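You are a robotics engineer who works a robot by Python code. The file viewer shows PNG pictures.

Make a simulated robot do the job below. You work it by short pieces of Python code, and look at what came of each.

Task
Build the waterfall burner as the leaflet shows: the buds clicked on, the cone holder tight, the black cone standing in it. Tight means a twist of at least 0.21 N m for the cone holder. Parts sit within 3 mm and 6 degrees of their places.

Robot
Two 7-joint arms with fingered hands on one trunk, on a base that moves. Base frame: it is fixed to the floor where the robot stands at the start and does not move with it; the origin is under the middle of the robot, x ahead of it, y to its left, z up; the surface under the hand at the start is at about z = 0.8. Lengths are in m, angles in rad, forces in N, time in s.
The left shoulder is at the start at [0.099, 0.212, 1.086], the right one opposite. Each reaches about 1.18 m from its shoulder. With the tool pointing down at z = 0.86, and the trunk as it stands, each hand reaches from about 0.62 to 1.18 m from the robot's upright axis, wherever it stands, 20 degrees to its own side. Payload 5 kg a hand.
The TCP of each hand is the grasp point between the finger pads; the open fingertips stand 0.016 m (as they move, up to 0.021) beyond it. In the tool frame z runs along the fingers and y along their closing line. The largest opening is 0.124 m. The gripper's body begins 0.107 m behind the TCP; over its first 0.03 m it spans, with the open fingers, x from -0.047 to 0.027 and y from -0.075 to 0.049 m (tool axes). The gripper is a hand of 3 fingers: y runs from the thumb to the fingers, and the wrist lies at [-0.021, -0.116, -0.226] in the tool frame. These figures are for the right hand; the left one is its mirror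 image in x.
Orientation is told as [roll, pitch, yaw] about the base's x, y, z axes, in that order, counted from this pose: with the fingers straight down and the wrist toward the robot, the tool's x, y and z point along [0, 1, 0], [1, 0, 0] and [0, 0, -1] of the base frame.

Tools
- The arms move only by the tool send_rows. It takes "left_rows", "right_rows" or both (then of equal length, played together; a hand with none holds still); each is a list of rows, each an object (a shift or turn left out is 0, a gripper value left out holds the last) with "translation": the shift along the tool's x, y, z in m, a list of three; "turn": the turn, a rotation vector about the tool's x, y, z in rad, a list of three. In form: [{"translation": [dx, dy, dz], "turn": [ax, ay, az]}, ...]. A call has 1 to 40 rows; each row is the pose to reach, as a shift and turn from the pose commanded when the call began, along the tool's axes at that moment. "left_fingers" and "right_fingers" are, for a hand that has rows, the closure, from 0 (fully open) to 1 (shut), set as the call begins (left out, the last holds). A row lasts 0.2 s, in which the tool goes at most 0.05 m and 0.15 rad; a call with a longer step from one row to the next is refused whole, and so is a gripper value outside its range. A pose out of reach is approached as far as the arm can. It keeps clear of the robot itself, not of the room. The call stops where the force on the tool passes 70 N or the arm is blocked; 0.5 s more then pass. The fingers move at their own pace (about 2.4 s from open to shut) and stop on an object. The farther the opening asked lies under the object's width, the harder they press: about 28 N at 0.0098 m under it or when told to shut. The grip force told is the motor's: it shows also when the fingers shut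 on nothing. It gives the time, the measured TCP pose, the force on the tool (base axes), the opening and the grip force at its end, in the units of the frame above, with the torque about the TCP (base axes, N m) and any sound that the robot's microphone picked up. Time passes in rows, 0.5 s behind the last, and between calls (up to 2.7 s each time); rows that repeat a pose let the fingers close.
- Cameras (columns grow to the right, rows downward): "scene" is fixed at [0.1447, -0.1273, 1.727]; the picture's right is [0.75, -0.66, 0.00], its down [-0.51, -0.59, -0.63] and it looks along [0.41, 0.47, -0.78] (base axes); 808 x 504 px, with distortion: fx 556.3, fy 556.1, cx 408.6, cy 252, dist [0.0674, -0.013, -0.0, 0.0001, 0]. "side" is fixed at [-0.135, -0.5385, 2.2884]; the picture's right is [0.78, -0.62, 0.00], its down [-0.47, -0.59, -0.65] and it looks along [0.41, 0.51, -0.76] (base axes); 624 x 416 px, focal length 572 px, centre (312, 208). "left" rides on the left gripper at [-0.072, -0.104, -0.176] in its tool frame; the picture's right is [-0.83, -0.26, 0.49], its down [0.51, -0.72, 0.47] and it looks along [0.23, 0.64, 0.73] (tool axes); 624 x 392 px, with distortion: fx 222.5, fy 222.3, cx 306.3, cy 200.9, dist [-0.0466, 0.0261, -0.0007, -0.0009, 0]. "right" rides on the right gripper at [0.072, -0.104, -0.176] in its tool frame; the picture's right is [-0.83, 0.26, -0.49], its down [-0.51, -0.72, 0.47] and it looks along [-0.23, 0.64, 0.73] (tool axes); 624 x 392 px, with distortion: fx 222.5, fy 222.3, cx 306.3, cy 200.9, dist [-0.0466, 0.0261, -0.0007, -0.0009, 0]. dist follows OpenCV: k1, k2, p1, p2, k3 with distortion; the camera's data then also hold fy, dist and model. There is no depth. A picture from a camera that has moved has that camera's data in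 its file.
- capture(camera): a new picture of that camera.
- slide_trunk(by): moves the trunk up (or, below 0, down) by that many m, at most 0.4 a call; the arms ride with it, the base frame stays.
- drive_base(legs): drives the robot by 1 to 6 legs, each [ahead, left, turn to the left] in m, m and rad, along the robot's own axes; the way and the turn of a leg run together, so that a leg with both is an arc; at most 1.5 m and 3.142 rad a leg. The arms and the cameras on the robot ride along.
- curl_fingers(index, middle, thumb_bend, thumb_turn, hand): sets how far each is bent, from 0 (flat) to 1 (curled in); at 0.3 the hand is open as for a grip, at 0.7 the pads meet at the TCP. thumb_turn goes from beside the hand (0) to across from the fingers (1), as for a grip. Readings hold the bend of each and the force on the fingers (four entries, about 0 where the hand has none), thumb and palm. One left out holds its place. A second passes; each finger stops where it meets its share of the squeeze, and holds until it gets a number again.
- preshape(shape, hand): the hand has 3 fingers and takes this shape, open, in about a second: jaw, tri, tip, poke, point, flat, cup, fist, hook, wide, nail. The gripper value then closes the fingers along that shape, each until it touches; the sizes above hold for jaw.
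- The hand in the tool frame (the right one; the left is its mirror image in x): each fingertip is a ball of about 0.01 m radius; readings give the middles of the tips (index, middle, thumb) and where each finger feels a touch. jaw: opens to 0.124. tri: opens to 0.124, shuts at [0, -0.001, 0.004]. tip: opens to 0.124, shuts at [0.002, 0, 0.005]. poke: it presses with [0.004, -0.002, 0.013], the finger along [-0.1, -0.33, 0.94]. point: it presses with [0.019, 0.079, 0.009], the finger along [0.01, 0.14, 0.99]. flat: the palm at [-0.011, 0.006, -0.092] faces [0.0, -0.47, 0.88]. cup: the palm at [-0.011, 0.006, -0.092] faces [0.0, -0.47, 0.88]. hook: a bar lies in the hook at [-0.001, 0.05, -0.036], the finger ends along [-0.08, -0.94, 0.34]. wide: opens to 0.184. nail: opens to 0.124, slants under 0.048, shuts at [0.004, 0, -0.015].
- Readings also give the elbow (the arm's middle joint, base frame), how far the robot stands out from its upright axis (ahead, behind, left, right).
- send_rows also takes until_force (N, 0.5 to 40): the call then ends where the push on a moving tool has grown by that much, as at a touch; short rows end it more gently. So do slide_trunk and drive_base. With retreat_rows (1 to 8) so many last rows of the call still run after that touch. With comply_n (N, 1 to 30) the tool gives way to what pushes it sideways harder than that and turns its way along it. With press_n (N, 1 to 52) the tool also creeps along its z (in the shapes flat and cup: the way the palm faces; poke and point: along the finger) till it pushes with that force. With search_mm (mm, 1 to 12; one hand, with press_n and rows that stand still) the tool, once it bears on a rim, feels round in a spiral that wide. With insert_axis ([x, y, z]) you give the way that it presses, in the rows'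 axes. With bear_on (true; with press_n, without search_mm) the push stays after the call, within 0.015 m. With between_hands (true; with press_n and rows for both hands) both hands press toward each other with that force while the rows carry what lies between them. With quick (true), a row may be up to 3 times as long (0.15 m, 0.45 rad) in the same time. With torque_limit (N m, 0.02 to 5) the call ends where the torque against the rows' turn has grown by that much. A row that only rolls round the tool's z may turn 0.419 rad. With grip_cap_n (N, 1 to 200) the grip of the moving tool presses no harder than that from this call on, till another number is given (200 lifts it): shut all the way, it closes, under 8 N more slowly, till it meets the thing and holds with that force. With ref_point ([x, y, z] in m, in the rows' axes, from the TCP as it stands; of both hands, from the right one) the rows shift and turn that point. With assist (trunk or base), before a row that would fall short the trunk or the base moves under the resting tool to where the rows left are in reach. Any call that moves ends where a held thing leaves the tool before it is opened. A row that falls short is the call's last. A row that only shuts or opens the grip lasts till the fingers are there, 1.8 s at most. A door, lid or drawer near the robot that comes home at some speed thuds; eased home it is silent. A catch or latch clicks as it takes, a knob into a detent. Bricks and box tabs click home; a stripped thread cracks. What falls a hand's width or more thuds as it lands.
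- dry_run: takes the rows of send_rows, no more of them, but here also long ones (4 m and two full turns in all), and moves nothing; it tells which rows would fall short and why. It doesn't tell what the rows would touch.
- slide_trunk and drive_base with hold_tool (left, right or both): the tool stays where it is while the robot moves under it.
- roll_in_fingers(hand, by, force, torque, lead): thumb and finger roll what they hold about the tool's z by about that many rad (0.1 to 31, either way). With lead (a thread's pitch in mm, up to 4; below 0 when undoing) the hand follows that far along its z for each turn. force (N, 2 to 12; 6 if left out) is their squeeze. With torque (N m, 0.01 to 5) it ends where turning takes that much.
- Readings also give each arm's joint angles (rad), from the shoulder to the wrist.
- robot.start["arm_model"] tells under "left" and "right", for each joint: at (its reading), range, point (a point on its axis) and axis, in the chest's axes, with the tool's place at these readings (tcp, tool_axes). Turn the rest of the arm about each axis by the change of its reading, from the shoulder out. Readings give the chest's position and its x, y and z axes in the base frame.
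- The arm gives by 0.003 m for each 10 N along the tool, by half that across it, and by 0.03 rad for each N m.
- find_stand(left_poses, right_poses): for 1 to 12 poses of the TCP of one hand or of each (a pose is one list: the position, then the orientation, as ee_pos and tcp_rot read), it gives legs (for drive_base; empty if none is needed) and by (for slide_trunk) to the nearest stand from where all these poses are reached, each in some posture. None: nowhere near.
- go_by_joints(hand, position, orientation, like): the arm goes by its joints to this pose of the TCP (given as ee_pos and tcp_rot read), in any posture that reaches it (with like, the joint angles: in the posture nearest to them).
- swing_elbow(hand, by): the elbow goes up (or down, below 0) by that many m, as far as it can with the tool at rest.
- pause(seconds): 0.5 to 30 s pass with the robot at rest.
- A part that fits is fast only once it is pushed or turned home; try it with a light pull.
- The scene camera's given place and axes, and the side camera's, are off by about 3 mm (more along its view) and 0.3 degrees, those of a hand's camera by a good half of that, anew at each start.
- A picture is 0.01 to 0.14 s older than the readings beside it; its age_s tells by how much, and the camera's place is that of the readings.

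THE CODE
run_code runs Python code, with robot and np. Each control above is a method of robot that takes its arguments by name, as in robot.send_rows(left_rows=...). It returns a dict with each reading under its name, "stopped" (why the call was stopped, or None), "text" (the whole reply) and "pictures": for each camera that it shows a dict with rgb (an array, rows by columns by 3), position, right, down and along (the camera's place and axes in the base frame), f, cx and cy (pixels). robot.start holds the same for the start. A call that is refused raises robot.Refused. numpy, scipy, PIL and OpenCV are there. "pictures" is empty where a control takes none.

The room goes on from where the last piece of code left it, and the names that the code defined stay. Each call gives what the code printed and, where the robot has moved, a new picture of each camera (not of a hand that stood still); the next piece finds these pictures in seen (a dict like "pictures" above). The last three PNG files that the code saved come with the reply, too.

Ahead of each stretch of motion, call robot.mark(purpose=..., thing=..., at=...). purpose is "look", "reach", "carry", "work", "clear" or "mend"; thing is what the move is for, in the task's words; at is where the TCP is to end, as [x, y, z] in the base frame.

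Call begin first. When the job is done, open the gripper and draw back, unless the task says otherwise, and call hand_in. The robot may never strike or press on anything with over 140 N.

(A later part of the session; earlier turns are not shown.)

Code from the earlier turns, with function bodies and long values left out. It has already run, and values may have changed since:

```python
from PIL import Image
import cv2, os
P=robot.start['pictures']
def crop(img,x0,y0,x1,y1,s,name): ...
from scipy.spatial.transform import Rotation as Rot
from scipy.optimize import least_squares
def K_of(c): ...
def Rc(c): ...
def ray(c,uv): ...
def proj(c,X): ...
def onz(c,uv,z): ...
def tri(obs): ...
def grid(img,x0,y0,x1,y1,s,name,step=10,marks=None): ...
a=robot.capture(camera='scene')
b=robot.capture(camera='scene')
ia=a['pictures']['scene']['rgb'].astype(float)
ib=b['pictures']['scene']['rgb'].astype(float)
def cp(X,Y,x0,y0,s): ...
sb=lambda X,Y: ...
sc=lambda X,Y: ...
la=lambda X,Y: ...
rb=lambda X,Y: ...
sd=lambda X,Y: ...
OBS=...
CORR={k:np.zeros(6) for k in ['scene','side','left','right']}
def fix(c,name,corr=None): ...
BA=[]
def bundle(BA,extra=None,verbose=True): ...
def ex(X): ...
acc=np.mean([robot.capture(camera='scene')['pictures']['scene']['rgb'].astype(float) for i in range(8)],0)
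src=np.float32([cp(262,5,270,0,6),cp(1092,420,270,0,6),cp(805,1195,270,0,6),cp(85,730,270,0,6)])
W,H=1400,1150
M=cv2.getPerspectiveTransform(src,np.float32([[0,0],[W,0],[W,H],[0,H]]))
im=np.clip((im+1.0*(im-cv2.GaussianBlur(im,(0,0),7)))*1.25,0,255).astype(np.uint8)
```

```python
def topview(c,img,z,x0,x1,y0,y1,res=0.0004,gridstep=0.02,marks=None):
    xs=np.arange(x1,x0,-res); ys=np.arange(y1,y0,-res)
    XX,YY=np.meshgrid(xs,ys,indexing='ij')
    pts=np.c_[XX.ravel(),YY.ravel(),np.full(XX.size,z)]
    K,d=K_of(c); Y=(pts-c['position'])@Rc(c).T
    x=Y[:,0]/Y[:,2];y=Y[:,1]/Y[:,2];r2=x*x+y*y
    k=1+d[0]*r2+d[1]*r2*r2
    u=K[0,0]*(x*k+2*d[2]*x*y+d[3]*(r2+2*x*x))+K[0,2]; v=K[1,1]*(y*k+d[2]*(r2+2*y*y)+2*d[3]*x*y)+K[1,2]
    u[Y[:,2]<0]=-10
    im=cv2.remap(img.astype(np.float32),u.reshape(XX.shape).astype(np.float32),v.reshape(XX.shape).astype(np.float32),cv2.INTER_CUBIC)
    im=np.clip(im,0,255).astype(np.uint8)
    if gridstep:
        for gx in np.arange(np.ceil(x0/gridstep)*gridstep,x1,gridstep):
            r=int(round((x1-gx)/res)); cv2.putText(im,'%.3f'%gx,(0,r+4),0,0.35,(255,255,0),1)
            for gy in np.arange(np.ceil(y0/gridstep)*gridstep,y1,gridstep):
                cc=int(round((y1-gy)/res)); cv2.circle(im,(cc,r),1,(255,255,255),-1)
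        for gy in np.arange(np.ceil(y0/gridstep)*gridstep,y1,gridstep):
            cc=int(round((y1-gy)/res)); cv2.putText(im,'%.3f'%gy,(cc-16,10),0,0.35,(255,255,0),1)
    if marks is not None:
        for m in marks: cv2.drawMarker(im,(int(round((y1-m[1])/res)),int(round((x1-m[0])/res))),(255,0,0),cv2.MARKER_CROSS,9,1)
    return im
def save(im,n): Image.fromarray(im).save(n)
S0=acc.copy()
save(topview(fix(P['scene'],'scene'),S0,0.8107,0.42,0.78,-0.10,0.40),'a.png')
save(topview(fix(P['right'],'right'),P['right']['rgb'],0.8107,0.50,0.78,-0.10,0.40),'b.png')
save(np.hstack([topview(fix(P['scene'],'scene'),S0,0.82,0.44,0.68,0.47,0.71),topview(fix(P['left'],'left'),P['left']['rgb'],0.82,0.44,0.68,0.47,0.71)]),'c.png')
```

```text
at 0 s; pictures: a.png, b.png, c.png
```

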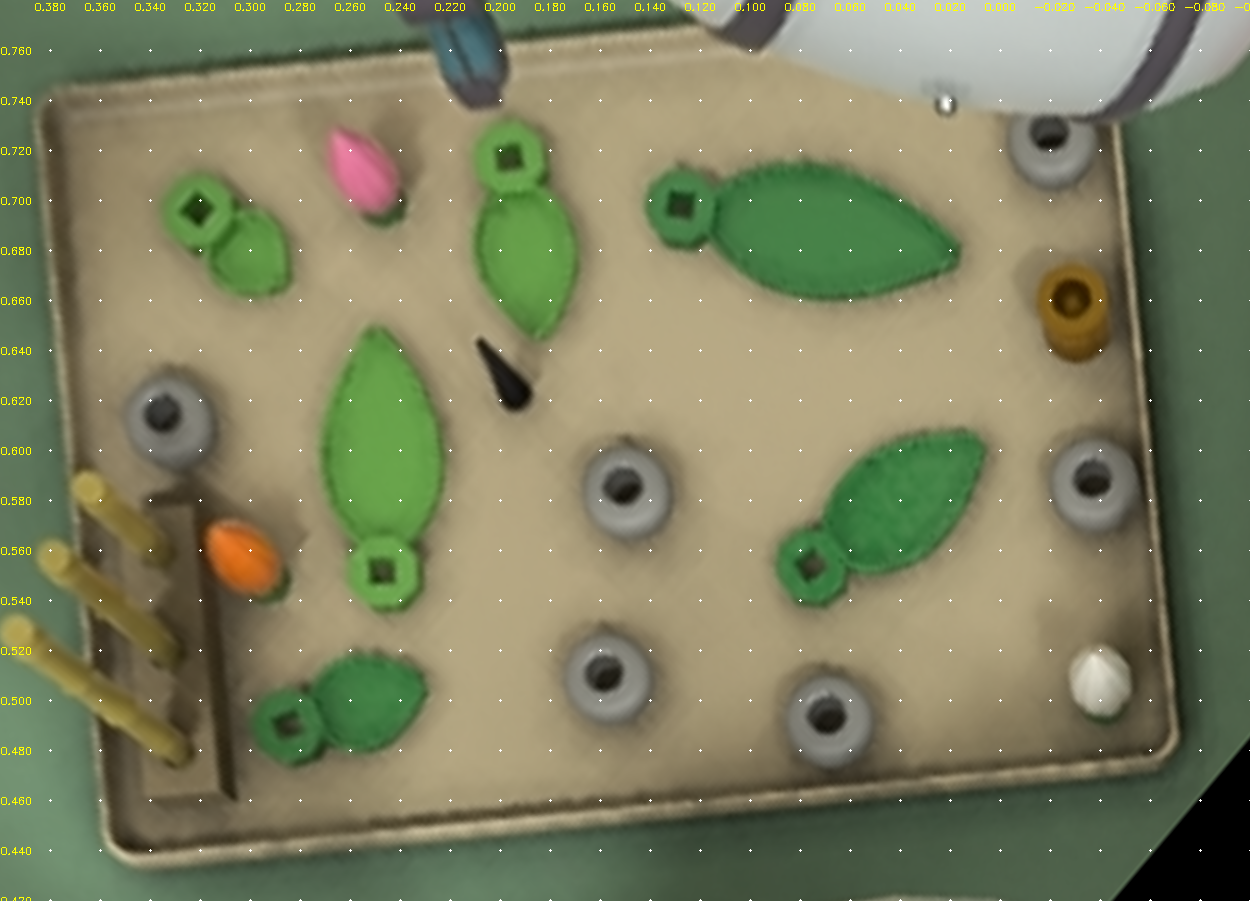

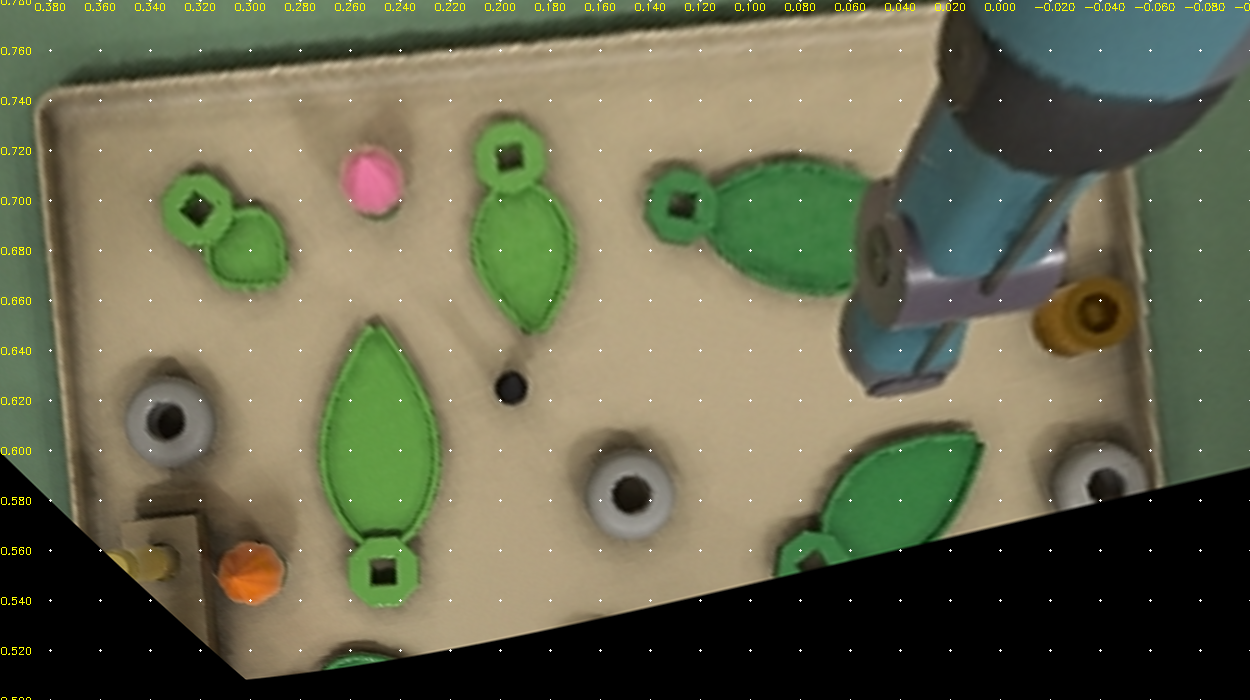

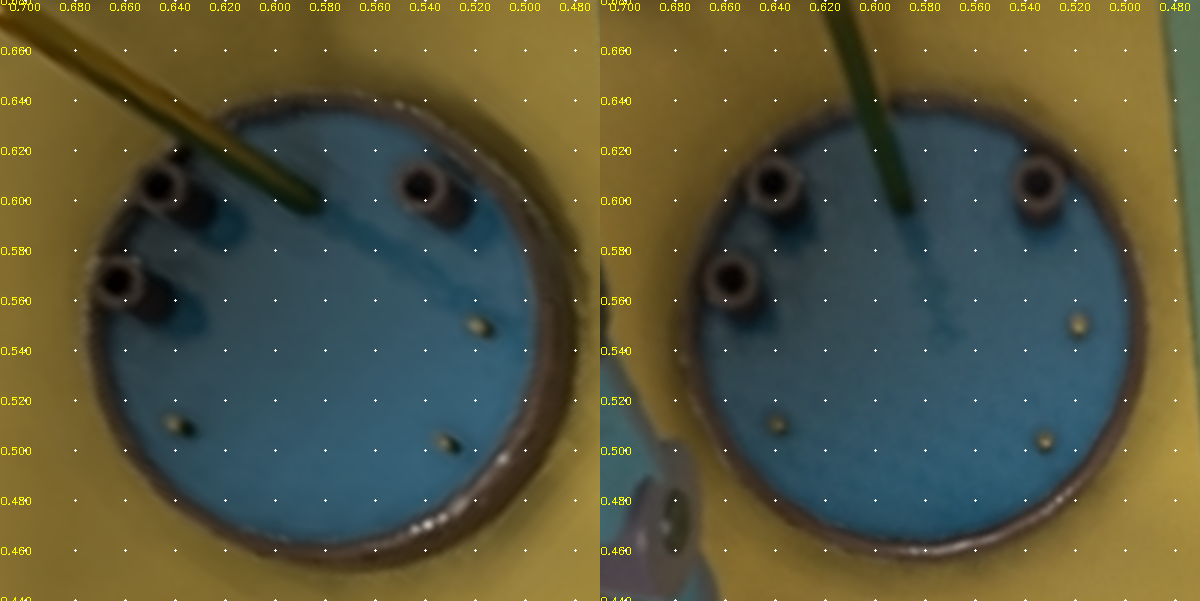

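```python
R0=np.array([[0,1,0],[1,0,0],[0,0,-1.]]).T
def R_of(rpy): return Rot.from_euler('xyz',rpy).as_matrix()@R0
def rpy_of(R): return Rot.from_matrix(R@R0.T).as_euler('xyz')
def RY(yaw,lean=0,pitch=0):
    # yaw (deg) about z; lean (deg): the wrist goes toward +x of the tool
    return Rot.from_euler('z',yaw,degrees=True).as_matrix()@R0@Rot.from_euler('y',-lean,degrees=True).as_matrix()@Rot.from_euler('x',pitch,degrees=True).as_matrix()
print(RY(0,20)@[0,0,-1])
AM=robot.start['arm_model']
def rotm(a,t):
    a=a/np.linalg.norm(a); K=np.array([[0,-a[2],a[1]],[a[2],0,-a[0]],[-a[1],a[0],0]]); return np.eye(3)+np.sin(t)*K+(1-np.cos(t))*K@K
AMn={h:{k:np.array(v,float) for k,v in AM[h].items()} for h in AM}
def fk(h,q,chest):
    m=AMn[h]; cp_,cR=chest
    R=cR.copy(); t=cp_.copy(); pts=[];axs=[]
    for i in range(7):
        p=m['point'][i];a=m['axis'][i]
        pts.append(R@p+t);axs.append(R@a)
        Ri=rotm(a,q[i]-m['at'][i]); t=t+R@(p-Ri@p); R=R@Ri
    return R@m['tcp']+t, R@m['tool_axes'].T, np.array(pts), np.array(axs)
def chest_of(r): return np.array(r['chest position']),np.array(r['chest axes']).T
ch0=chest_of(robot.start)
print(fk('left',robot.start['left_joint angles'],ch0)[:3])
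def ik(h,p,R,chest,q0,it=60,center=0.05):
    m=AMn[h];lo,hi=m['range'].T;q=np.array(q0,float);mid=(lo+hi)/2;half=(hi-lo)/2
    for k in range(it):
        pp,RR,pts,axs=fk(h,q,chest)
        e=np.r_[p-pp,0.3*Rot.from_matrix(R@RR.T).as_rotvec()]
        J=np.vstack([np.cross(axs,pp-pts).T,0.3*axs.T])
        Ji=J.T@np.linalg.inv(J@J.T+1e-4*np.eye(6))
        u=(q-mid)/half
        dq=Ji@e+(np.eye(7)-Ji@J)@(-center*8*u**5/half if k<it-8 else np.zeros(7))
        dq*=min(1,0.3/max(1e-9,np.abs(dq).max())); q=np.clip(q+dq,lo,hi)
    return q,np.linalg.norm(e),np.minimum(q-lo,hi-q).min(),pts[3]
KEY={'orange':([.5495,.294,.832],RY(0,-15)),'white':([.503,-.04,.832],RY(-30)),'pink':([.70,.25,.832],RY(0)),
'pinO':([.503,.532,.84],RY(0,-15)),'pinP':([.51,.639,.84],RY(0)),
'L1':([.698,.128,.81],RY(-10,-25)),'L2':([.551,.247,.81],RY(92,-25)),'L2b':([.551,.247,.81],RY(92,0)),'L3':([.554,.076,.81],RY(37,-20)),'L4':([.717,.196,.81],RY(-81,-10)),'L5':([.489,.284,.81],RY(16)),'L6':([.696,.321,.81],RY(-41)),
'stemlo':([.6,.589,.83],RY(-83,-25)),'stemhi':([.6,.589,.98],RY(-83,-25)),'stemhi0':([.6,.589,.98],RY(-83,0)),'P6':([.72,-.02,.81],RY(-20)),'P4':([.49,.07,.81],RY(-20)),'hold':([.6,.589,.98],RY(0))}
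ql=robot.start['left_joint angles']
for sh in [(0,0),(-.1,0),(-.2,0),(-.1,.1),(-.2,.1),(-.15,-.1)]:
    ch=(ch0[0]+[sh[0],sh[1],0],ch0[1])
    print(sh,' '.join('%s:%s%.2f'%(k,'' if e<2e-3 else 'X',mg) for k,(p,R) in KEY.items() for q,e,mg,el in [ik('left',np.array(p),R,ch,ql)]))
ks=['orange','white','L1','L2','L3','L4','L5','stemlo','stemhi','stemhi0','P4','hold']
r=robot.find_stand(left_poses=[list(KEY[k][0])+rpy_of(KEY[k][1]).tolist() for k in ks]); print(r)
```

```text
[0.     0.342  0.9397]
(array([0.4704, 0.5868, 1.0736]), array([[-0.0016,  1.    , -0.0001],
       [ 1.    ,  0.0016, -0.    ],
       [-0.0001, -0.0001, -1.    ]]), array([[0.0996, 0.128 , 1.0856],
       [0.0996, 0.2118, 1.0856],
       [0.0889, 0.3468, 1.0378],
       [0.0868, 0.6724, 0.9521],
       [0.1789, 0.6753, 1.065 ],
       [0.3546, 0.608 , 1.2991],
       [0.3876, 0.6081, 1.2552]]))
(0, 0) orange:X0.00 white:0.01 pink:0.33 pinO:0.12 pinP:0.46 L1:0.08 L2:0.06 L2b:X0.00 L3:X0.00 L4:0.42 L5:X0.00 L6:0.52 stemlo:0.68 stemhi:0.55 stemhi0:0.44 P6:0.02 P4:X0.00 hold:0.54
(-0.1, 0) orange:0.20 white:0.05 pink:0.34 pinO:0.31 pinP:0.62 L1:0.04 L2:0.00 L2b:0.10 L3:X0.00 L4:0.29 L5:0.06 L6:0.46 stemlo:0.73 stemhi:0.58 stemhi0:0.45 P6:X0.00 P4:0.11 hold:0.74
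(-0.2, 0) orange:0.36 white:0.02 pink:0.22 pinO:0.53 pinP:0.83 L1:X0.00 L2:X0.00 L2b:0.03 L3:X0.00 L4:0.13 L5:0.30 L6:0.31 stemlo:0.41 stemhi:0.51 stemhi0:0.34 P6:X0.00 P4:0.20 hold:0.64
(-0.1, 0.1) orange:0.20 white:X0.00 pink:0.20 pinO:0.18 pinP:0.43 L1:X0.00 L2:X0.00 L2b:X0.00 L3:X0.00 L4:0.16 L5:0.06 L6:0.35 stemlo:0.75 stemhi:0.64 stemhi0:0.47 P6:X0.00 P4:0.03 hold:0.58
(-0.2, 0.1) orange:0.21 white:X0.00 pink:0.09 pinO:0.41 pinP:0.64 L1:X0.00 L2:X0.00 L2b:X0.00 L3:X0.00 L4:0.01 L5:0.28 L6:0.21 stemlo:0.50 stemhi:0.57 stemhi0:0.44 P6:X0.00 P4:0.01 hold:0.59
(-0.15, -0.1) orange:0.37 white:0.24 pink:0.38 pinO:0.58 pinP:0.93 L1:0.15 L2:0.07 L2b:0.21 L3:0.00 L4:0.31 L5:0.24 L6:0.47 stemlo:0.56 stemhi:0.48 stemhi0:0.21 P6:0.06 P4:0.21 hold:0.77
{'stopped': None, 'text': 'legs: []\nby: 0.2', 'legs': [], 'by': 0.2, 'pictures': {}}
at 0 s; pictures: scene, side
```

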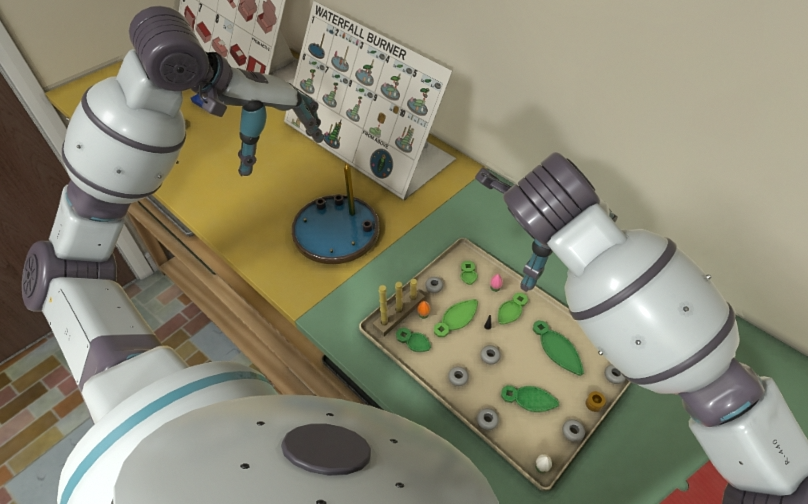

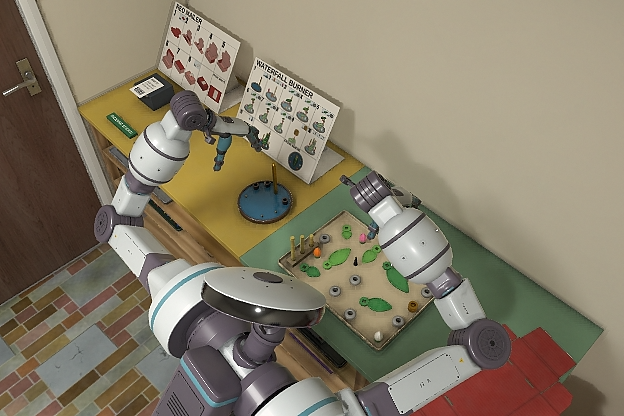

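```python
cs=fix(P['scene'],'scene');cd=fix(P['side'],'side');cl=fix(P['left'],'left');cr=fix(P['right'],'right')
print('head',tri([(cs,(326,450)),(cd,(269,280))]))
sa=lambda X,Y:cp(X,Y,270,0,6)
print('leaf BR',tri([(cs,sa(805,1195)),(cd,sd(357,535)[1]),(cl,la(163,762)[1])]))
print('leaf TR',tri([(cs,sa(1092,420)),(cd,sd(481,229)[1]),(cl,(263,86))]))
print('leaf TL',tri([(cs,sa(262,5)),(cd,sd(143,29)[1])]))
print('leaf BL',onz(cs,sa(85,730),0.8))
print('table back',onz(cs,(481,168),0.8),onz(cd,(604,331),0.8),'front',onz(cs,(294,324),0.8),onz(cd,(80,104),.8))
def chp(dz,pitch,sh):
    return (ch0[0]+[sh[0],sh[1],dz],Rot.from_euler('y',pitch,degrees=True).as_matrix())
for dz,pit in [(0.2,36),(0.2,15),(0.28,0)]:
  for sh in [(0,0),(-.08,0),(-.08,-.06)]:
    ch=chp(dz,pit,sh)
    print(dz,pit,sh,' '.join('%s:%s%.2f'%(k,'' if e<2e-3 else 'X',mg) for k,(p,R) in KEY.items() for q,e,mg,el in [ik('left',np.array(p),R,ch,ql)]))
```

```text
head (array([0.1932, 0.0134, 1.3331]), [array([3.28, 0.47]), array([-1.12, -0.23])])
leaf BR (array([0.7275, 0.5617, 0.8009]), [array([-0.24, -0.45]), array([-0.03,  0.68]), array([-0.43, -0.41])])
leaf TR (array([0.8749, 0.5798, 1.0621]), [array([0.29, 0.56]), array([0.02, 0.62]), array([-1.48, -0.5 ])])
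leaf TL (array([0.819 , 0.9931, 1.0624]), [array([-0.27,  0.05]), array([ 0.17, -0.03])])
leaf BL [0.6724 0.9767 0.8   ]
table back [0.9365 0.5175 0.8   ] [ 1.0383 -0.4295  0.8   ] front [0.3497 0.4436 0.8   ] [0.273  1.4935 0.8   ]
0.2 36 (0, 0) orange:0.13 white:0.17 pink:0.46 pinO:0.26 pinP:0.57 L1:0.01 L2:0.03 L2b:X0.00 L3:X0.00 L4:0.75 L5:0.05 L6:0.67 stemlo:0.79 stemhi:0.72 stemhi0:0.52 P6:X0.00 P4:0.09 hold:0.52
0.2 36 (-0.08, 0) orange:0.30 white:0.33 pink:0.26 pinO:0.40 pinP:0.70 L1:X0.00 L2:X0.00 L2b:0.02 L3:X0.00 L4:0.88 L5:0.20 L6:0.88 stemlo:0.79 stemhi:0.74 stemhi0:0.44 P6:X0.00 P4:0.24 hold:0.68
0.2 36 (-0.08, -0.06) orange:0.32 white:0.28 pink:0.69 pinO:0.49 pinP:0.84 L1:0.06 L2:0.05 L2b:0.08 L3:X0.00 L4:0.86 L5:0.23 L6:0.95 stemlo:0.72 stemhi:0.67 stemhi0:0.37 P6:X0.00 P4:0.22 hold:0.80
0.2 15 (0, 0) orange:0.13 white:0.17 pink:0.46 pinO:0.26 pinP:0.58 L1:0.38 L2:0.25 L2b:0.01 L3:0.18 L4:0.75 L5:0.05 L6:0.67 stemlo:0.76 stemhi:0.69 stemhi0:0.52 P6:0.63 P4:0.09 hold:0.51
0.2 15 (-0.08, 0) orange:0.30 white:0.33 pink:0.66 pinO:0.40 pinP:0.70 L1:0.47 L2:X0.00 L2b:0.10 L3:0.18 L4:0.85 L5:0.20 L6:0.88 stemlo:0.75 stemhi:0.71 stemhi0:0.45 P6:0.80 P4:0.24 hold:0.68
0.2 15 (-0.08, -0.06) orange:0.32 white:0.28 pink:0.69 pinO:0.49 pinP:0.84 L1:0.53 L2:0.22 L2b:0.06 L3:0.10 L4:0.82 L5:0.23 L6:0.90 stemlo:0.69 stemhi:0.65 stemhi0:0.38 P6:0.80 P4:0.22 hold:0.80
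0.28 0 (0, 0) orange:0.27 white:0.30 pink:0.57 pinO:0.38 pinP:0.68 L1:0.58 L2:0.16 L2b:0.13 L3:0.22 L4:0.81 L5:0.20 L6:0.79 stemlo:0.74 stemhi:0.69 stemhi0:0.56 P6:0.75 P4:0.24 hold:0.57
0.28 0 (-0.08, 0) orange:0.42 white:0.45 pink:0.77 pinO:0.51 pinP:0.79 L1:0.63 L2:0.20 L2b:0.14 L3:0.20 L4:0.82 L5:0.34 L6:0.86 stemlo:0.73 stemhi:0.72 stemhi0:0.49 P6:0.72 P4:0.38 hold:0.73
0.28 0 (-0.08, -0.06) orange:0.44 white:0.40 pink:0.80 pinO:0.60 pinP:0.80 L1:0.68 L2:0.07 L2b:0.18 L3:0.25 L4:0.79 L5:0.37 L6:0.84 stemlo:0.68 stemhi:0.66 stemhi0:0.42 P6:0.77 P4:0.36 hold:0.80
at 0 s; pictures: none, as the robot has not moved
```

```python
robot.mark(purpose='reach',thing='orange bud',at=[0.5495,0.294,0.83])
r=robot.slide_trunk(by=0.25,hold_tool='both')
print(r['text'])
```

```text
t: 4.4
left_ee_pos: [0.4698, 0.5854, 1.0726]
left_tcp_rot: [0.0, 0.002, 0.0]
left_force: [0.0, 0.5, -0.3]
left_torque: [-0.01, -0.02, -0.02]
left_grip_width: 0.1235
left_grasp_force: 0.2
left_shape: jaw
left_bend: [0.3, 0.3, 0.3, 0.97]
left_finger forces: [0.0, 0.0, 0.1, 0.0, 0.1, 0.1]
left_fingertips: [[-0.009, 0.0713, 0.004], [0.0157, 0.0717, 0.0054], [0.0004, -0.072, 0.0025]]
left_joint angles: [0.063, 0.827, 0.726, 2.129, 1.04, -1.604, 0.009]
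left_elbow: [-0.0026, 0.5808, 1.0351]
right_ee_pos: [0.6808, 0.1288, 1.0326]
right_tcp_rot: [0.0, 0.002, 0.0]
right_force: [-0.5, 0.1, 0.3]
right_torque: [-0.01, 0.02, 0.01]
right_grip_width: 0.1236
right_grasp_force: 0.1
right_shape: jaw
right_bend: [0.3, 0.3, 0.3, 0.97]
right_finger forces: [0.0, 0.0, 0.0, 0.0, 0.0, 0.1]
right_fingertips: [[0.0088, 0.0714, 0.0038], [-0.0158, 0.072, 0.0048], [0.001, -0.0717, 0.0022]]
right_joint angles: [1.548, 0.312, -1.417, 1.812, 0.675, -1.604, 1.408]
right_elbow: [0.4836, -0.3243, 1.2109]
trunk travel left (down, up): [-0.525, 0.038]
robot x, y, heading: [0.001, 0.0023, -0.002]
stands out: [0.777, 0.26, 0.684, 0.396]
chest position: [0.0157, -0.0004, 1.3468]
chest axes: [[0.9644, 0.0, -0.2646], [0.0, 1.0, 0.0], [0.2646, 0.0, 0.9644]]
at 4 s; pictures: scene, side
```

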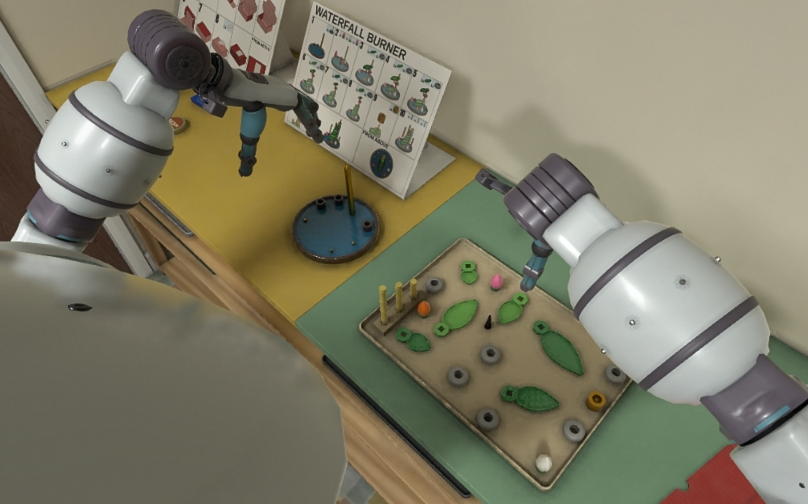

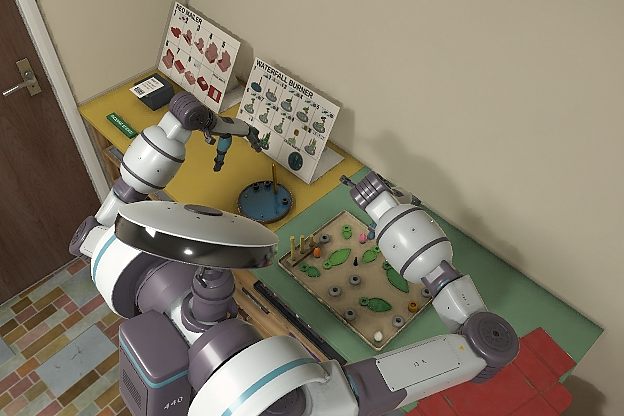

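```python
from scipy.interpolate import PchipInterpolator
LAST=r
def pose(h,r=None):
    r=r or LAST
    return np.array(r[h+'_ee_pos']),R_of(r[h+'_tcp_rot'])
def ylp(R):
    a=Rot.from_matrix(R0.T@R).as_euler('ZYX',degrees=True)  # R=R0 Rz(-yaw) Ry(-lean) Rx(pitch)
    return np.array([-a[0],-a[1],a[2]])
print(ylp(RY(-83,-25,4)))
def plan(h,wps,v=0.04,w=0.125,n=None,ease=2.0):
    p0,Rs=pose(h)
    W=[np.r_[p0,ylp(Rs)]]
    for p,o in wps:
        o=list(o)+[0]*(3-len(o)); W.append(np.r_[p,o])
    W=np.array(W,float)
    d=np.maximum(np.linalg.norm(np.diff(W[:,:3],axis=0),axis=1)/v,np.radians(np.linalg.norm(np.diff(W[:,3:],axis=0),axis=1))/w)+1e-3
    s=np.r_[0,np.cumsum(d)]
    f=PchipInterpolator(s,W) if len(W)>2 else (lambda t:W[0]+np.outer(t/s[-1],W[1]-W[0]))
    ss=np.linspace(0,s[-1],600);Q=f(ss)
    dd=np.maximum(np.linalg.norm(np.diff(Q[:,:3],axis=0),axis=1)/v,np.radians(np.linalg.norm(np.diff(Q[:,3:],axis=0),axis=1))/w)+1e-9
    L=np.r_[0,np.cumsum(dd)]
    N=n or max(2,int(np.ceil(L[-1]+ease)))
    t=np.arange(N)+.5; sp=np.minimum(1,np.minimum(t,N-t)/max(ease,1e-3)); u=np.cumsum(sp)/sp.sum()*L[-1]
    Q=f(np.interp(u,L,ss))
    return [(q[:3],RY(*q[3:])) for q in Q]
def rows_of(h,poses):
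    p0,Rs=pose(h)
    return [{'translation':(Rs.T@(p-p0)).tolist(),'turn':Rot.from_matrix(Rs.T@R).as_rotvec().tolist()} for p,R in poses]
def brief(r,h='left'):
    p,R=pose(h,r)
    print('t',r['t'],'stopped:',r['stopped'],'|',h,p,ylp(R).round(2),'F',r[h+'_force'],'T',r[h+'_torque'],'w',r[h+'_grip_width'],'g',r[h+'_grasp_force'])
    print('   tips',r[h+'_fingertips'],'ff',r[h+'_finger forces'],'bend',r[h+'_bend'],'q',r[h+'_joint angles'],'elb',r[h+'_elbow'])
    std=set(robot.start.keys())
    for line in r['text'].split('\n'):
        k=line.split(':')[0]
        if k not in std: print('   >>',line)
def do(r,h='left'):
    global LAST
    LAST=r; brief(r,h); return r
def go(h,wps,fingers=None,v=0.04,w=0.125,n=None,hold=0,ease=2.0,**kw):
    ps=plan(h,wps,v,w,n,ease); ps+= [ps[-1]]*hold
    a={h+'_rows':rows_of(h,ps)}
    if fingers is not None: a[h+'_fingers']=fingers
    return do(robot.send_rows(**a,**kw),h)
def dry(h,wps,**k):
    ps=plan(h,wps,**k); print(len(ps),'rows:',robot.dry_run(**{h+'_rows':rows_of(h,ps)})['text'])
pl=plan('left',[([0.53,0.36,1.03],[8]),([0.548,0.288,0.93],[10])],n=14)
pr=plan('right',[([0.56,-0.36,1.06],[0])],n=14)
print(np.array([p for p,R in pl]))
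print(robot.dry_run(left_rows=rows_of('left',pl),right_rows=rows_of('right',pr))['text'])
ch=chest_of(LAST)
print(' '.join('%s:%s%.2f'%(k,'' if e<2e-3 else 'X',mg) for k,(p,R) in KEY.items() for q,e,mg,el in [ik('left',np.array(p),R,ch,LAST['left_joint angles'])]))
```

```text
[-83. -25.   4.]
[[0.4718 0.5781 1.0726]
 [0.4778 0.556  1.072 ]
 [0.4858 0.5267 1.0702]
 [0.4937 0.4974 1.0671]
 [0.5015 0.4683 1.0626]
 [0.5092 0.4394 1.0565]
 [0.5168 0.4109 1.0489]
 [0.5241 0.3829 1.0394]
 [0.5311 0.3557 1.0278]
 [0.5368 0.3331 1.0083]
 [0.5413 0.3156 0.9839]
 [0.5449 0.3009 0.9574]
 [0.5473 0.2911 0.9369]
 [0.548  0.288  0.93  ]]
every row is in reach
left fingertips at the last pose, as now bent (base frame): [[0.62, 0.292, 0.928], [0.615, 0.317, 0.927], [0.477, 0.276, 0.93]]
right fingertips at the last pose, as now bent (base frame): [[0.631, -0.351, 1.057], [0.632, -0.376, 1.056], [0.488, -0.36, 1.058]]
orange:0.34 white:0.37 pink:0.69 pinO:0.44 pinP:0.74 L1:0.55 L2:0.00 L2b:0.10 L3:0.18 L4:0.87 L5:0.25 L6:0.91 stemlo:0.79 stemhi:0.74 stemhi0:0.49 P6:0.75 P4:0.29 hold:0.68
at 4 s; pictures: scene, side
```

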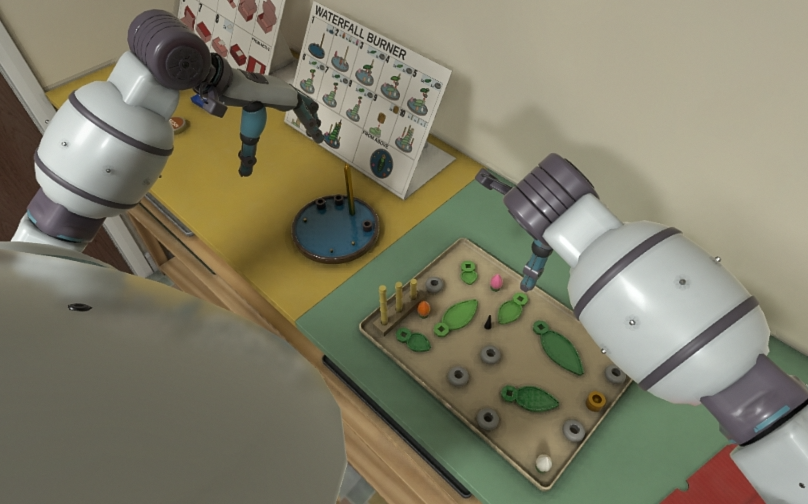

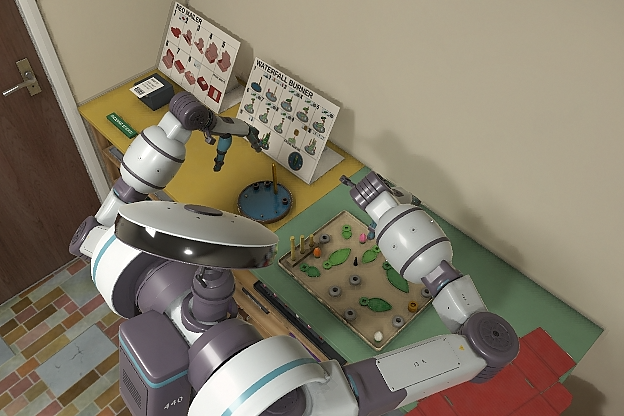

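```python
robot.mark(purpose='reach',thing='orange bud',at=[0.5495,0.292,0.83])
pl=plan('left',[([0.53,0.35,1.035],[8]),([0.548,0.290,0.92],[10])],n=15)
pr=plan('right',[([0.56,-0.36,1.06],[0])],n=15)
r=do(robot.send_rows(left_rows=rows_of('left',pl),right_rows=rows_of('right',pr),left_fingers=0.6))
brief(r,'right')
def snap(cam,n=4):
    cs_=[robot.capture(camera=cam)['pictures'][cam] for i in range(n)]
    c=dict(cs_[-1]); c['rgb']=np.mean([k['rgb'].astype(np.float32) for k in cs_],0).round().astype(np.uint8); return c
A1=snap('left'); S1=snap('scene'); D1=snap('side')
crop(A1['rgb'],200,130,500,392,4,'a.png')
```

```text
t 7.8 stopped: None | left [0.5481 0.2905 0.9201] [ 9.68  0.17 -0.23] F [0.3, -0.5, -0.7] T [-0.02, -0.01, -0.02] w 0.0501 g 0.1
   tips [[-0.0084, 0.0342, 0.0057], [0.0154, 0.035, 0.0052], [-0.0005, -0.0348, 0.0034]] ff [0.1, 0.0, 0.1, 0.0, 0.1, 0.1] bend [0.54, 0.54, 0.53, 1.0] q [0.304, 0.665, -0.171, 2.288, 0.332, -1.559, 0.672] elb [0.0846, 0.5009, 0.9608]
   >> left joints allow a turn about the tool's z of: [4.189, -0.698]
   >> right joints allow a turn about the tool's z of: [1.92, -3.84]
t 7.8 stopped: None | right [ 0.5592 -0.3599  1.062 ] [ 0.06 -0.    0.  ] F [-0.4, -1.0, -0.6] T [0.01, 0.0, 0.04] w 0.1236 g 0.0
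   tips [[0.0088, 0.0714, 0.0038], [-0.0158, 0.072, 0.0048], [0.001, -0.0717, 0.0022]] ff [0.0, 0.0, 0.0, 0.1, 0.0, 0.0] bend [0.3, 0.3, 0.3, 0.97] q [1.422, 1.456, -1.276, 2.292, 0.939, -1.103, 0.972] elb [0.1214, -0.6811, 1.311]
   >> left joints allow a turn about the tool's z of: [4.189, -0.698]
   >> right joints allow a turn about the tool's z of: [1.92, -3.84]
at 8 s; pictures: scene, right, left, side, a.png
```

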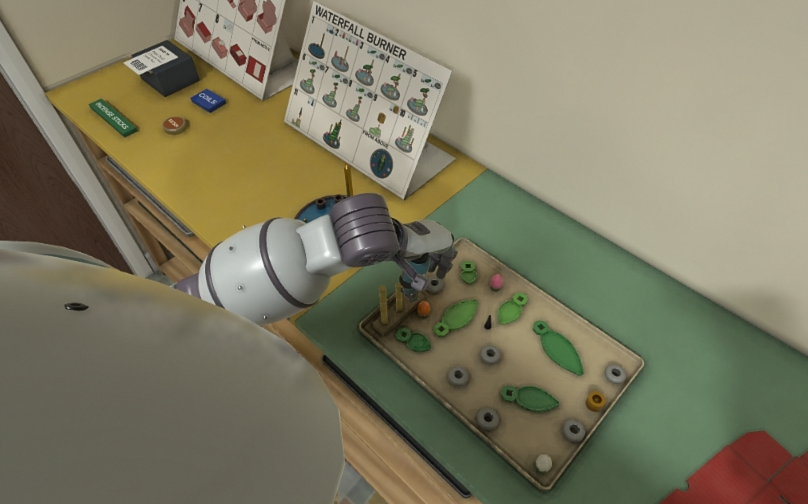

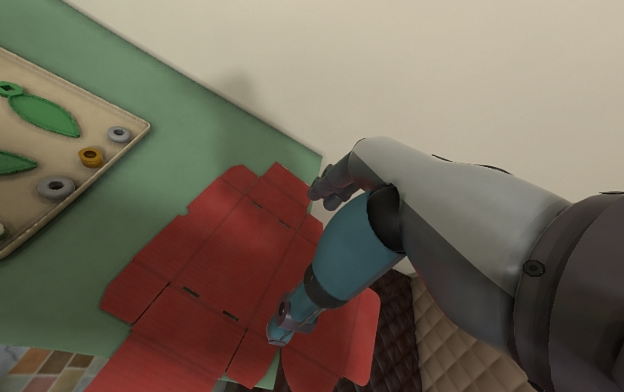

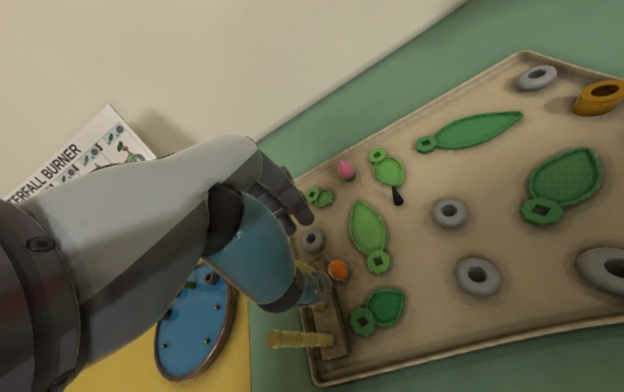

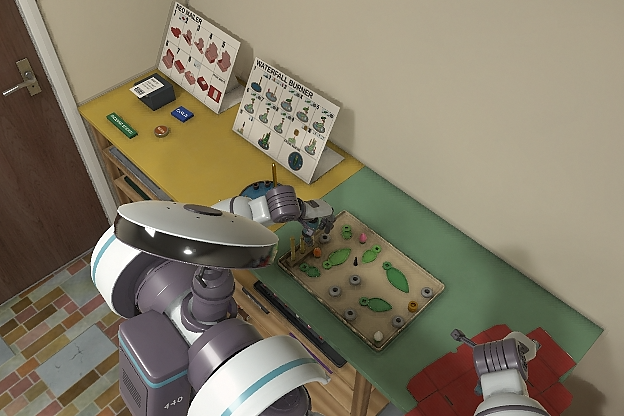

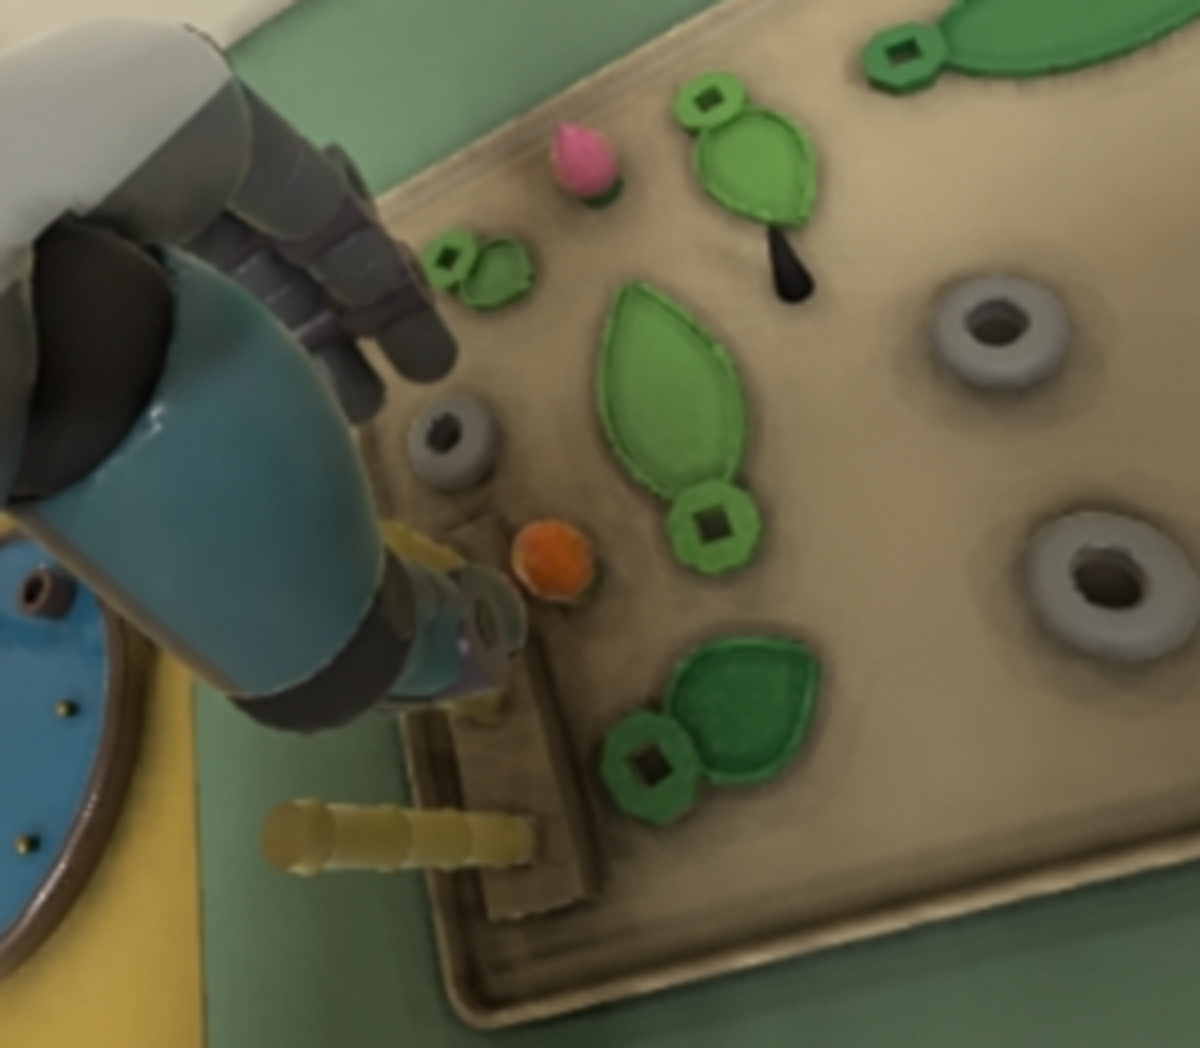

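```python
def addobs(cam,c,box,d,sig=0.4):
    for k,(X_,Y_) in d.items(): BA.append((k,cam,c,np.array(cp(X_,Y_,*box)),1.0 if (k.endswith('tip') and k!='stemtip') else sig))
addobs('left',A1,(200,130,4),dict(L6=(449,258),L4=(709,98),L2=(714,524),L1=(903,51),L5=(651,766),P1=(443,432),P2=(997,322),P3=(1109,578),conetip=(776,230),pinktip=(563,127),reedL=(298,836),pinW=(64,709),pinO=(25,845),sockR=(36,593)))
X=bundle(BA,ex)
im=cv2.warpPerspective(S1['rgb'].astype(np.float32),M,(W,H),flags=cv2.INTER_LANCZOS4)
im=np.clip((im+1.0*(im-cv2.GaussianBlur(im,(0,0),7)))*1.25,0,255).astype(np.uint8)
save(im[450:],'a.png')
def tile(items,rad,s,name=None,cols=4,gain=1.0):
    T=[]
    for it in items:
        c,ctr=it[0],it[1]; img=c['rgb']
        uv=proj(c,ctr) if len(ctr)==3 else np.array(ctr)
        rr=it[3] if len(it)>3 else rad; ss=s*rad/rr
        x0,y0=uv[0]-rr,uv[1]-rr
        Mx=np.array([[ss,0,-x0*ss],[0,ss,-y0*ss]])
        t=cv2.warpAffine(img,Mx,(int(2*rad*s),int(2*rad*s)),flags=cv2.INTER_CUBIC)
        t=np.clip(t.astype(float)*gain,0,255).astype(np.uint8)
        if len(it)>2 and it[2] is not None:
            for q in proj(c,np.array(it[2]).reshape(-1,3)):
                cv2.circle(t,(int(round((q[0]-x0)*ss)),int(round((q[1]-y0)*ss))),1,(0,255,255),-1)
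        cv2.putText(t,'%.1f,%.1f x%.1f'%(x0,y0,ss),(2,12),0,0.4,(255,255,0),1)
        T.append(t)
    while len(T)%cols and len(T)>cols: T.append(T[0]*0)
    im=np.vstack([np.hstack(T[i:i+cols]) for i in range(0,len(T),cols)])
    if name: save(im,name)
    return im
F=lambda c,n:fix(c,n)
tile([(F(P['scene'],'scene'),[.5495,.294,.828]),(F(P['right'],'right'),[.5495,.294,.828],None,26),(F(A1,'left'),[.5495,.294,.828]),(F(P['left'],'left'),[.5495,.294,.828]),
      (F(S1,'scene'),[.7,.249,.828]),(F(P['right'],'right'),[.7,.249,.828]),(F(A1,'left'),[.7,.249,.828]),(F(P['left'],'left'),[.7,.249,.828])],18,9,'b.png',gain=1.2);
```

```text
{'scene': array([-0.0012,  0.0015,  0.0035,  0.0036,  0.0014,  0.0059]), 'side': array([ 0.0004, -0.0002,  0.0001, -0.0028, -0.0005,  0.0015]), 'left': array([-0.0002,  0.0009,  0.0028,  0.0075,  0.0025,  0.0009]), 'right': array([ 0.0013, -0.0004, -0.0037,  0.001 , -0.0016, -0.0006])} rms 0.5874040269866321
L1 [0.6968 0.129  0.8119] [[0.1, -0.1], [0.3, -0.2], [-0.3, -0.2], [0.1, -0.1], [0.0, 0.1]]
L2 [0.5504 0.2477 0.8122] [[-0.3, 0.1], [0.1, -0.1], [0.1, -0.3], [-0.1, 0.3], [-0.0, 0.3]]
L3 [0.5535 0.0771 0.8117] [[0.2, -0.6], [0.2, 0.3], [-0.2, -0.2]]
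L4 [0.7159 0.1973 0.8122] [[-0.3, -0.2], [-0.3, 0.1], [0.2, 0.2], [0.4, 0.2], [0.1, 0.0]]
L5 [0.4883 0.2851 0.8123] [[-0.3, 0.2], [-0.9, -0.3], [0.1, 0.1], [0.3, 0.1]]
L6 [0.695  0.3221 0.812 ] [[0.1, 0.1], [0.1, 0.0], [-0.0, -0.0], [-0.1, 0.1], [-0.3, -0.1]]
P1 [0.6106 0.3326 0.8189] [[0.1, -0.5], [0.1, 0.1], [-0.0, -0.2], [0.2, 0.1], [0.3, 0.3]]
P2 [0.5814 0.1499 0.8189] [[0.1, -0.3], [-0.1, 0.4], [-0.1, 0.5], [0.2, 0.1], [0.0, -0.3]]
P3 [0.5072 0.1578 0.8188] [[-0.1, -0.1], [0.0, -0.1], [0.1, -0.0]]
conetip [0.6245 0.1968 0.8435] [[-0.0, 0.4], [0.3, 0.1], [0.4, 0.3], [-0.7, -0.2]]
holder [ 0.6515 -0.0286  0.8274] [[0.0, 0.3], [0.1, -0.1], [-0.3, -0.4]]
orangetip [0.5485 0.2945 0.8539] [[0.8, 0.4], [-0.4, -0.2], [0.5, 0.2]]
pinO [0.5018 0.5324 0.8219] [[-0.1, -0.1], [-0.0, -0.1], [-0.1, -0.2], [0.2, 0.1]]
pinP [0.5086 0.6392 0.8218] [[-0.1, -0.1], [0.1, -0.0], [-0.0, 0.1]]
pinW [0.5486 0.5192 0.8218] [[0.1, -0.1], [0.1, 0.2], [0.0, -0.4], [0.1, 0.0]]
pinktip [0.7015 0.2506 0.8488] [[-0.1, 0.5], [-0.3, 0.0], [-0.1, 0.2], [-0.2, -0.5]]
reedL [0.4758 0.3251 0.929 ] [[-0.1, 1.4], [-0.0, -0.1], [-0.0, 0.8], [-0.3, -0.1]]
reedM [0.5159 0.3296 0.9012] [[-0.1, 0.1], [-0.1, -0.1], [-0.0, 0.1]]
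reedS [0.5552 0.3331 0.8726] [[0.2, -0.0], [0.1, 0.2], [0.0, -0.4]]
sockL [0.5619 0.6547 0.8311] [[0.2, 0.2], [-0.1, 0.1], [-0.1, -0.1]]
sockM [0.5995 0.639  0.8311] [[0.2, 0.2], [-0.1, 0.0], [-0.2, -0.1]]
sockR [0.5989 0.5352 0.8311] [[-0.2, -0.0], [0.1, -0.2], [-0.2, 0.3], [-0.2, -0.2]]
stemtip [0.599  0.5897 0.9628] [[-0.0, -0.1], [0.1, 0.1], [0.1, -0.0]]
at 8 s; pictures: a.png, b.png
```

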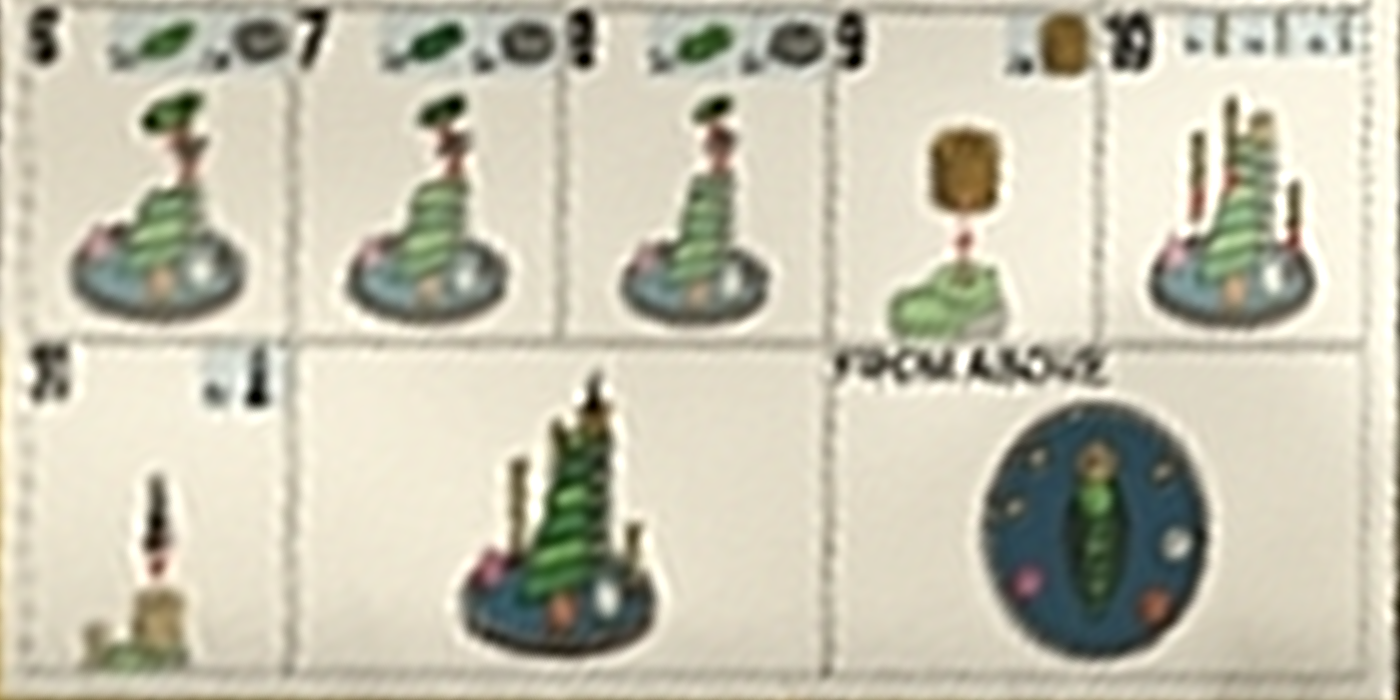

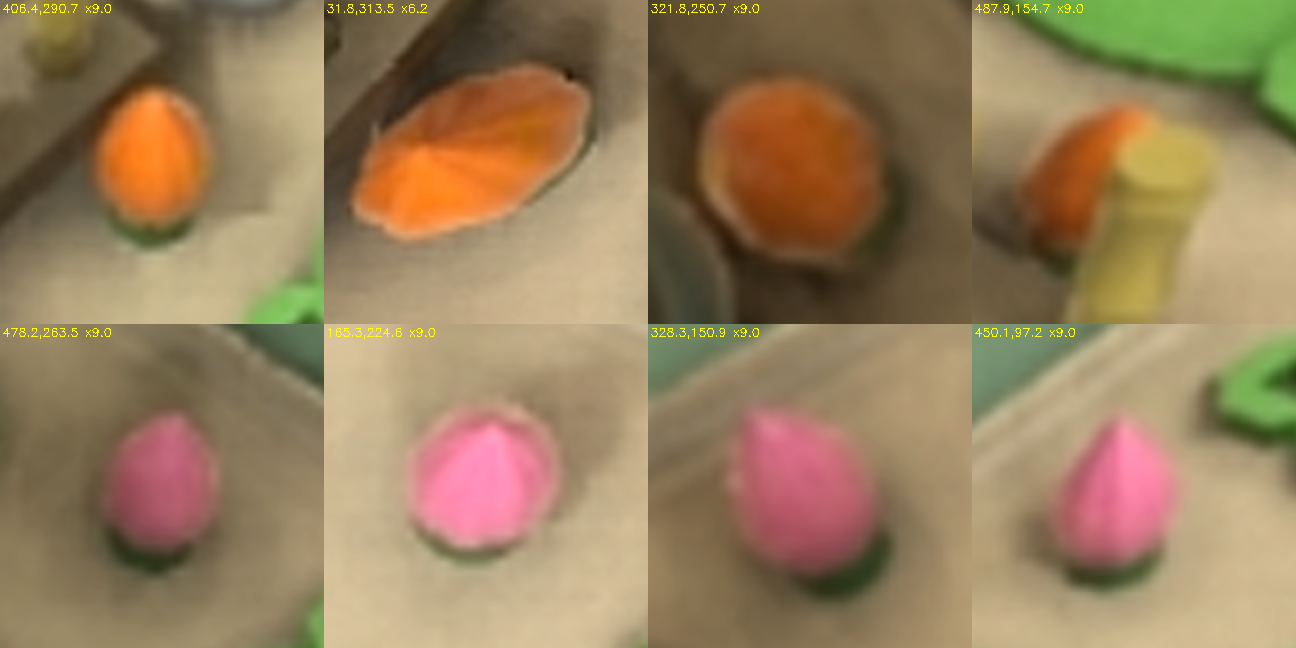

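```python
from scipy.spatial import ConvexHull
def contour(c,ctr,rad,fun,thr=None,s=8,frac=0.5):
    uv=proj(c,ctr) if len(ctr)==3 else np.array(ctr,float); x0,y0=uv[0]-rad,uv[1]-rad
    t=cv2.warpAffine(c['rgb'].astype(np.float32),np.array([[s,0,-x0*s],[0,s,-y0*s]]),(int(2*rad*s),int(2*rad*s)),flags=cv2.INTER_CUBIC,borderMode=cv2.BORDER_REPLICATE)
    m=cv2.GaussianBlur(fun(t).astype(np.float32),(0,0),s*0.3)
    if thr is None:
        k=int(rad*s); thr=np.median(m)*(1-frac)+frac*np.median(m[k-2*s:k+2*s,k-2*s:k+2*s])
    cs_,_=cv2.findContours((m>thr).astype(np.uint8),cv2.RETR_EXTERNAL,cv2.CHAIN_APPROX_NONE)
    cc=max(cs_,key=lambda q:cv2.pointPolygonTest(q,(rad*s,rad*s),True))[:,0,:]
    return cc[::4]/s+[x0,y0]
TH=np.linspace(0,2*np.pi,48,endpoint=False)
def rev(p,prof,R=np.eye(3)):
    return np.vstack([np.c_[r_*np.cos(TH),r_*np.sin(TH),np.full(len(TH),z)] for r_,z in prof])@R.T+p
def hulld(c,pts3,uv):
    h=ConvexHull(proj(c,pts3)); return (uv@h.equations[:,:2].T+h.equations[:,2]).max(1)
def hullpts(c,pts3):
    q=proj(c,pts3); h=ConvexHull(q); return pts3[h.vertices]
def redness(t): return (t[...,0]-t[...,1])/(t[...,0]+t[...,1]+10)
def budprof(x):
    z0,zw,zt,r0,r1,r2=x
    return [(r0,z0),(r1,zw),(r2,zw+(zt-zw)*.5),(0.0005,zt)]
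for nm,p0,views in [('orange',[.5485,.2945],[(P['scene'],'scene',12),(P['right'],'right',28),(A1,'left',18),(P['side'],'side',9)]),('pink',[.7015,.2506],[(P['scene'],'scene',12),(P['right'],'right',14),(A1,'left',16),(P['left'],'left',14),(P['side'],'side',9)])]:
    V=[(F(c,n),contour(F(c,n),p0+[.832],rad,lambda t:t[...,0]-t[...,1])) for c,n,rad in views]
    def f(x): return np.concatenate([hulld(c,rev(np.r_[x[:2],0],budprof(x[2:])),uv) for c,uv in V]+[[(x[2]-.812)*1000]])
    s=least_squares(f,p0+[.812,.828,.852,.009,.012,.008],x_scale=.001,loss='soft_l1',f_scale=.3)
    print(nm,s.x,np.std(s.fun))
    tile([(c,list(s.x[:2])+[.83],np.vstack([hullpts(c,rev(np.r_[s.x[:2],0],budprof(s.x[2:]))),rev(np.r_[s.x[:2],0],[(.009,.804)])[::2]]),24) for c,uv in V],18,8,nm+'.png',cols=5,gain=1.2)
```

```text
orange [0.5494 0.2961 0.8122 0.8268 0.8504 0.0046 0.0101 0.0082] 0.4789638741533349
pink [0.702  0.251  0.8169 0.8247 0.8483 0.0087 0.0107 0.0075] 0.3467267555285632
at 8 s; pictures: orange.png, pink.png
```

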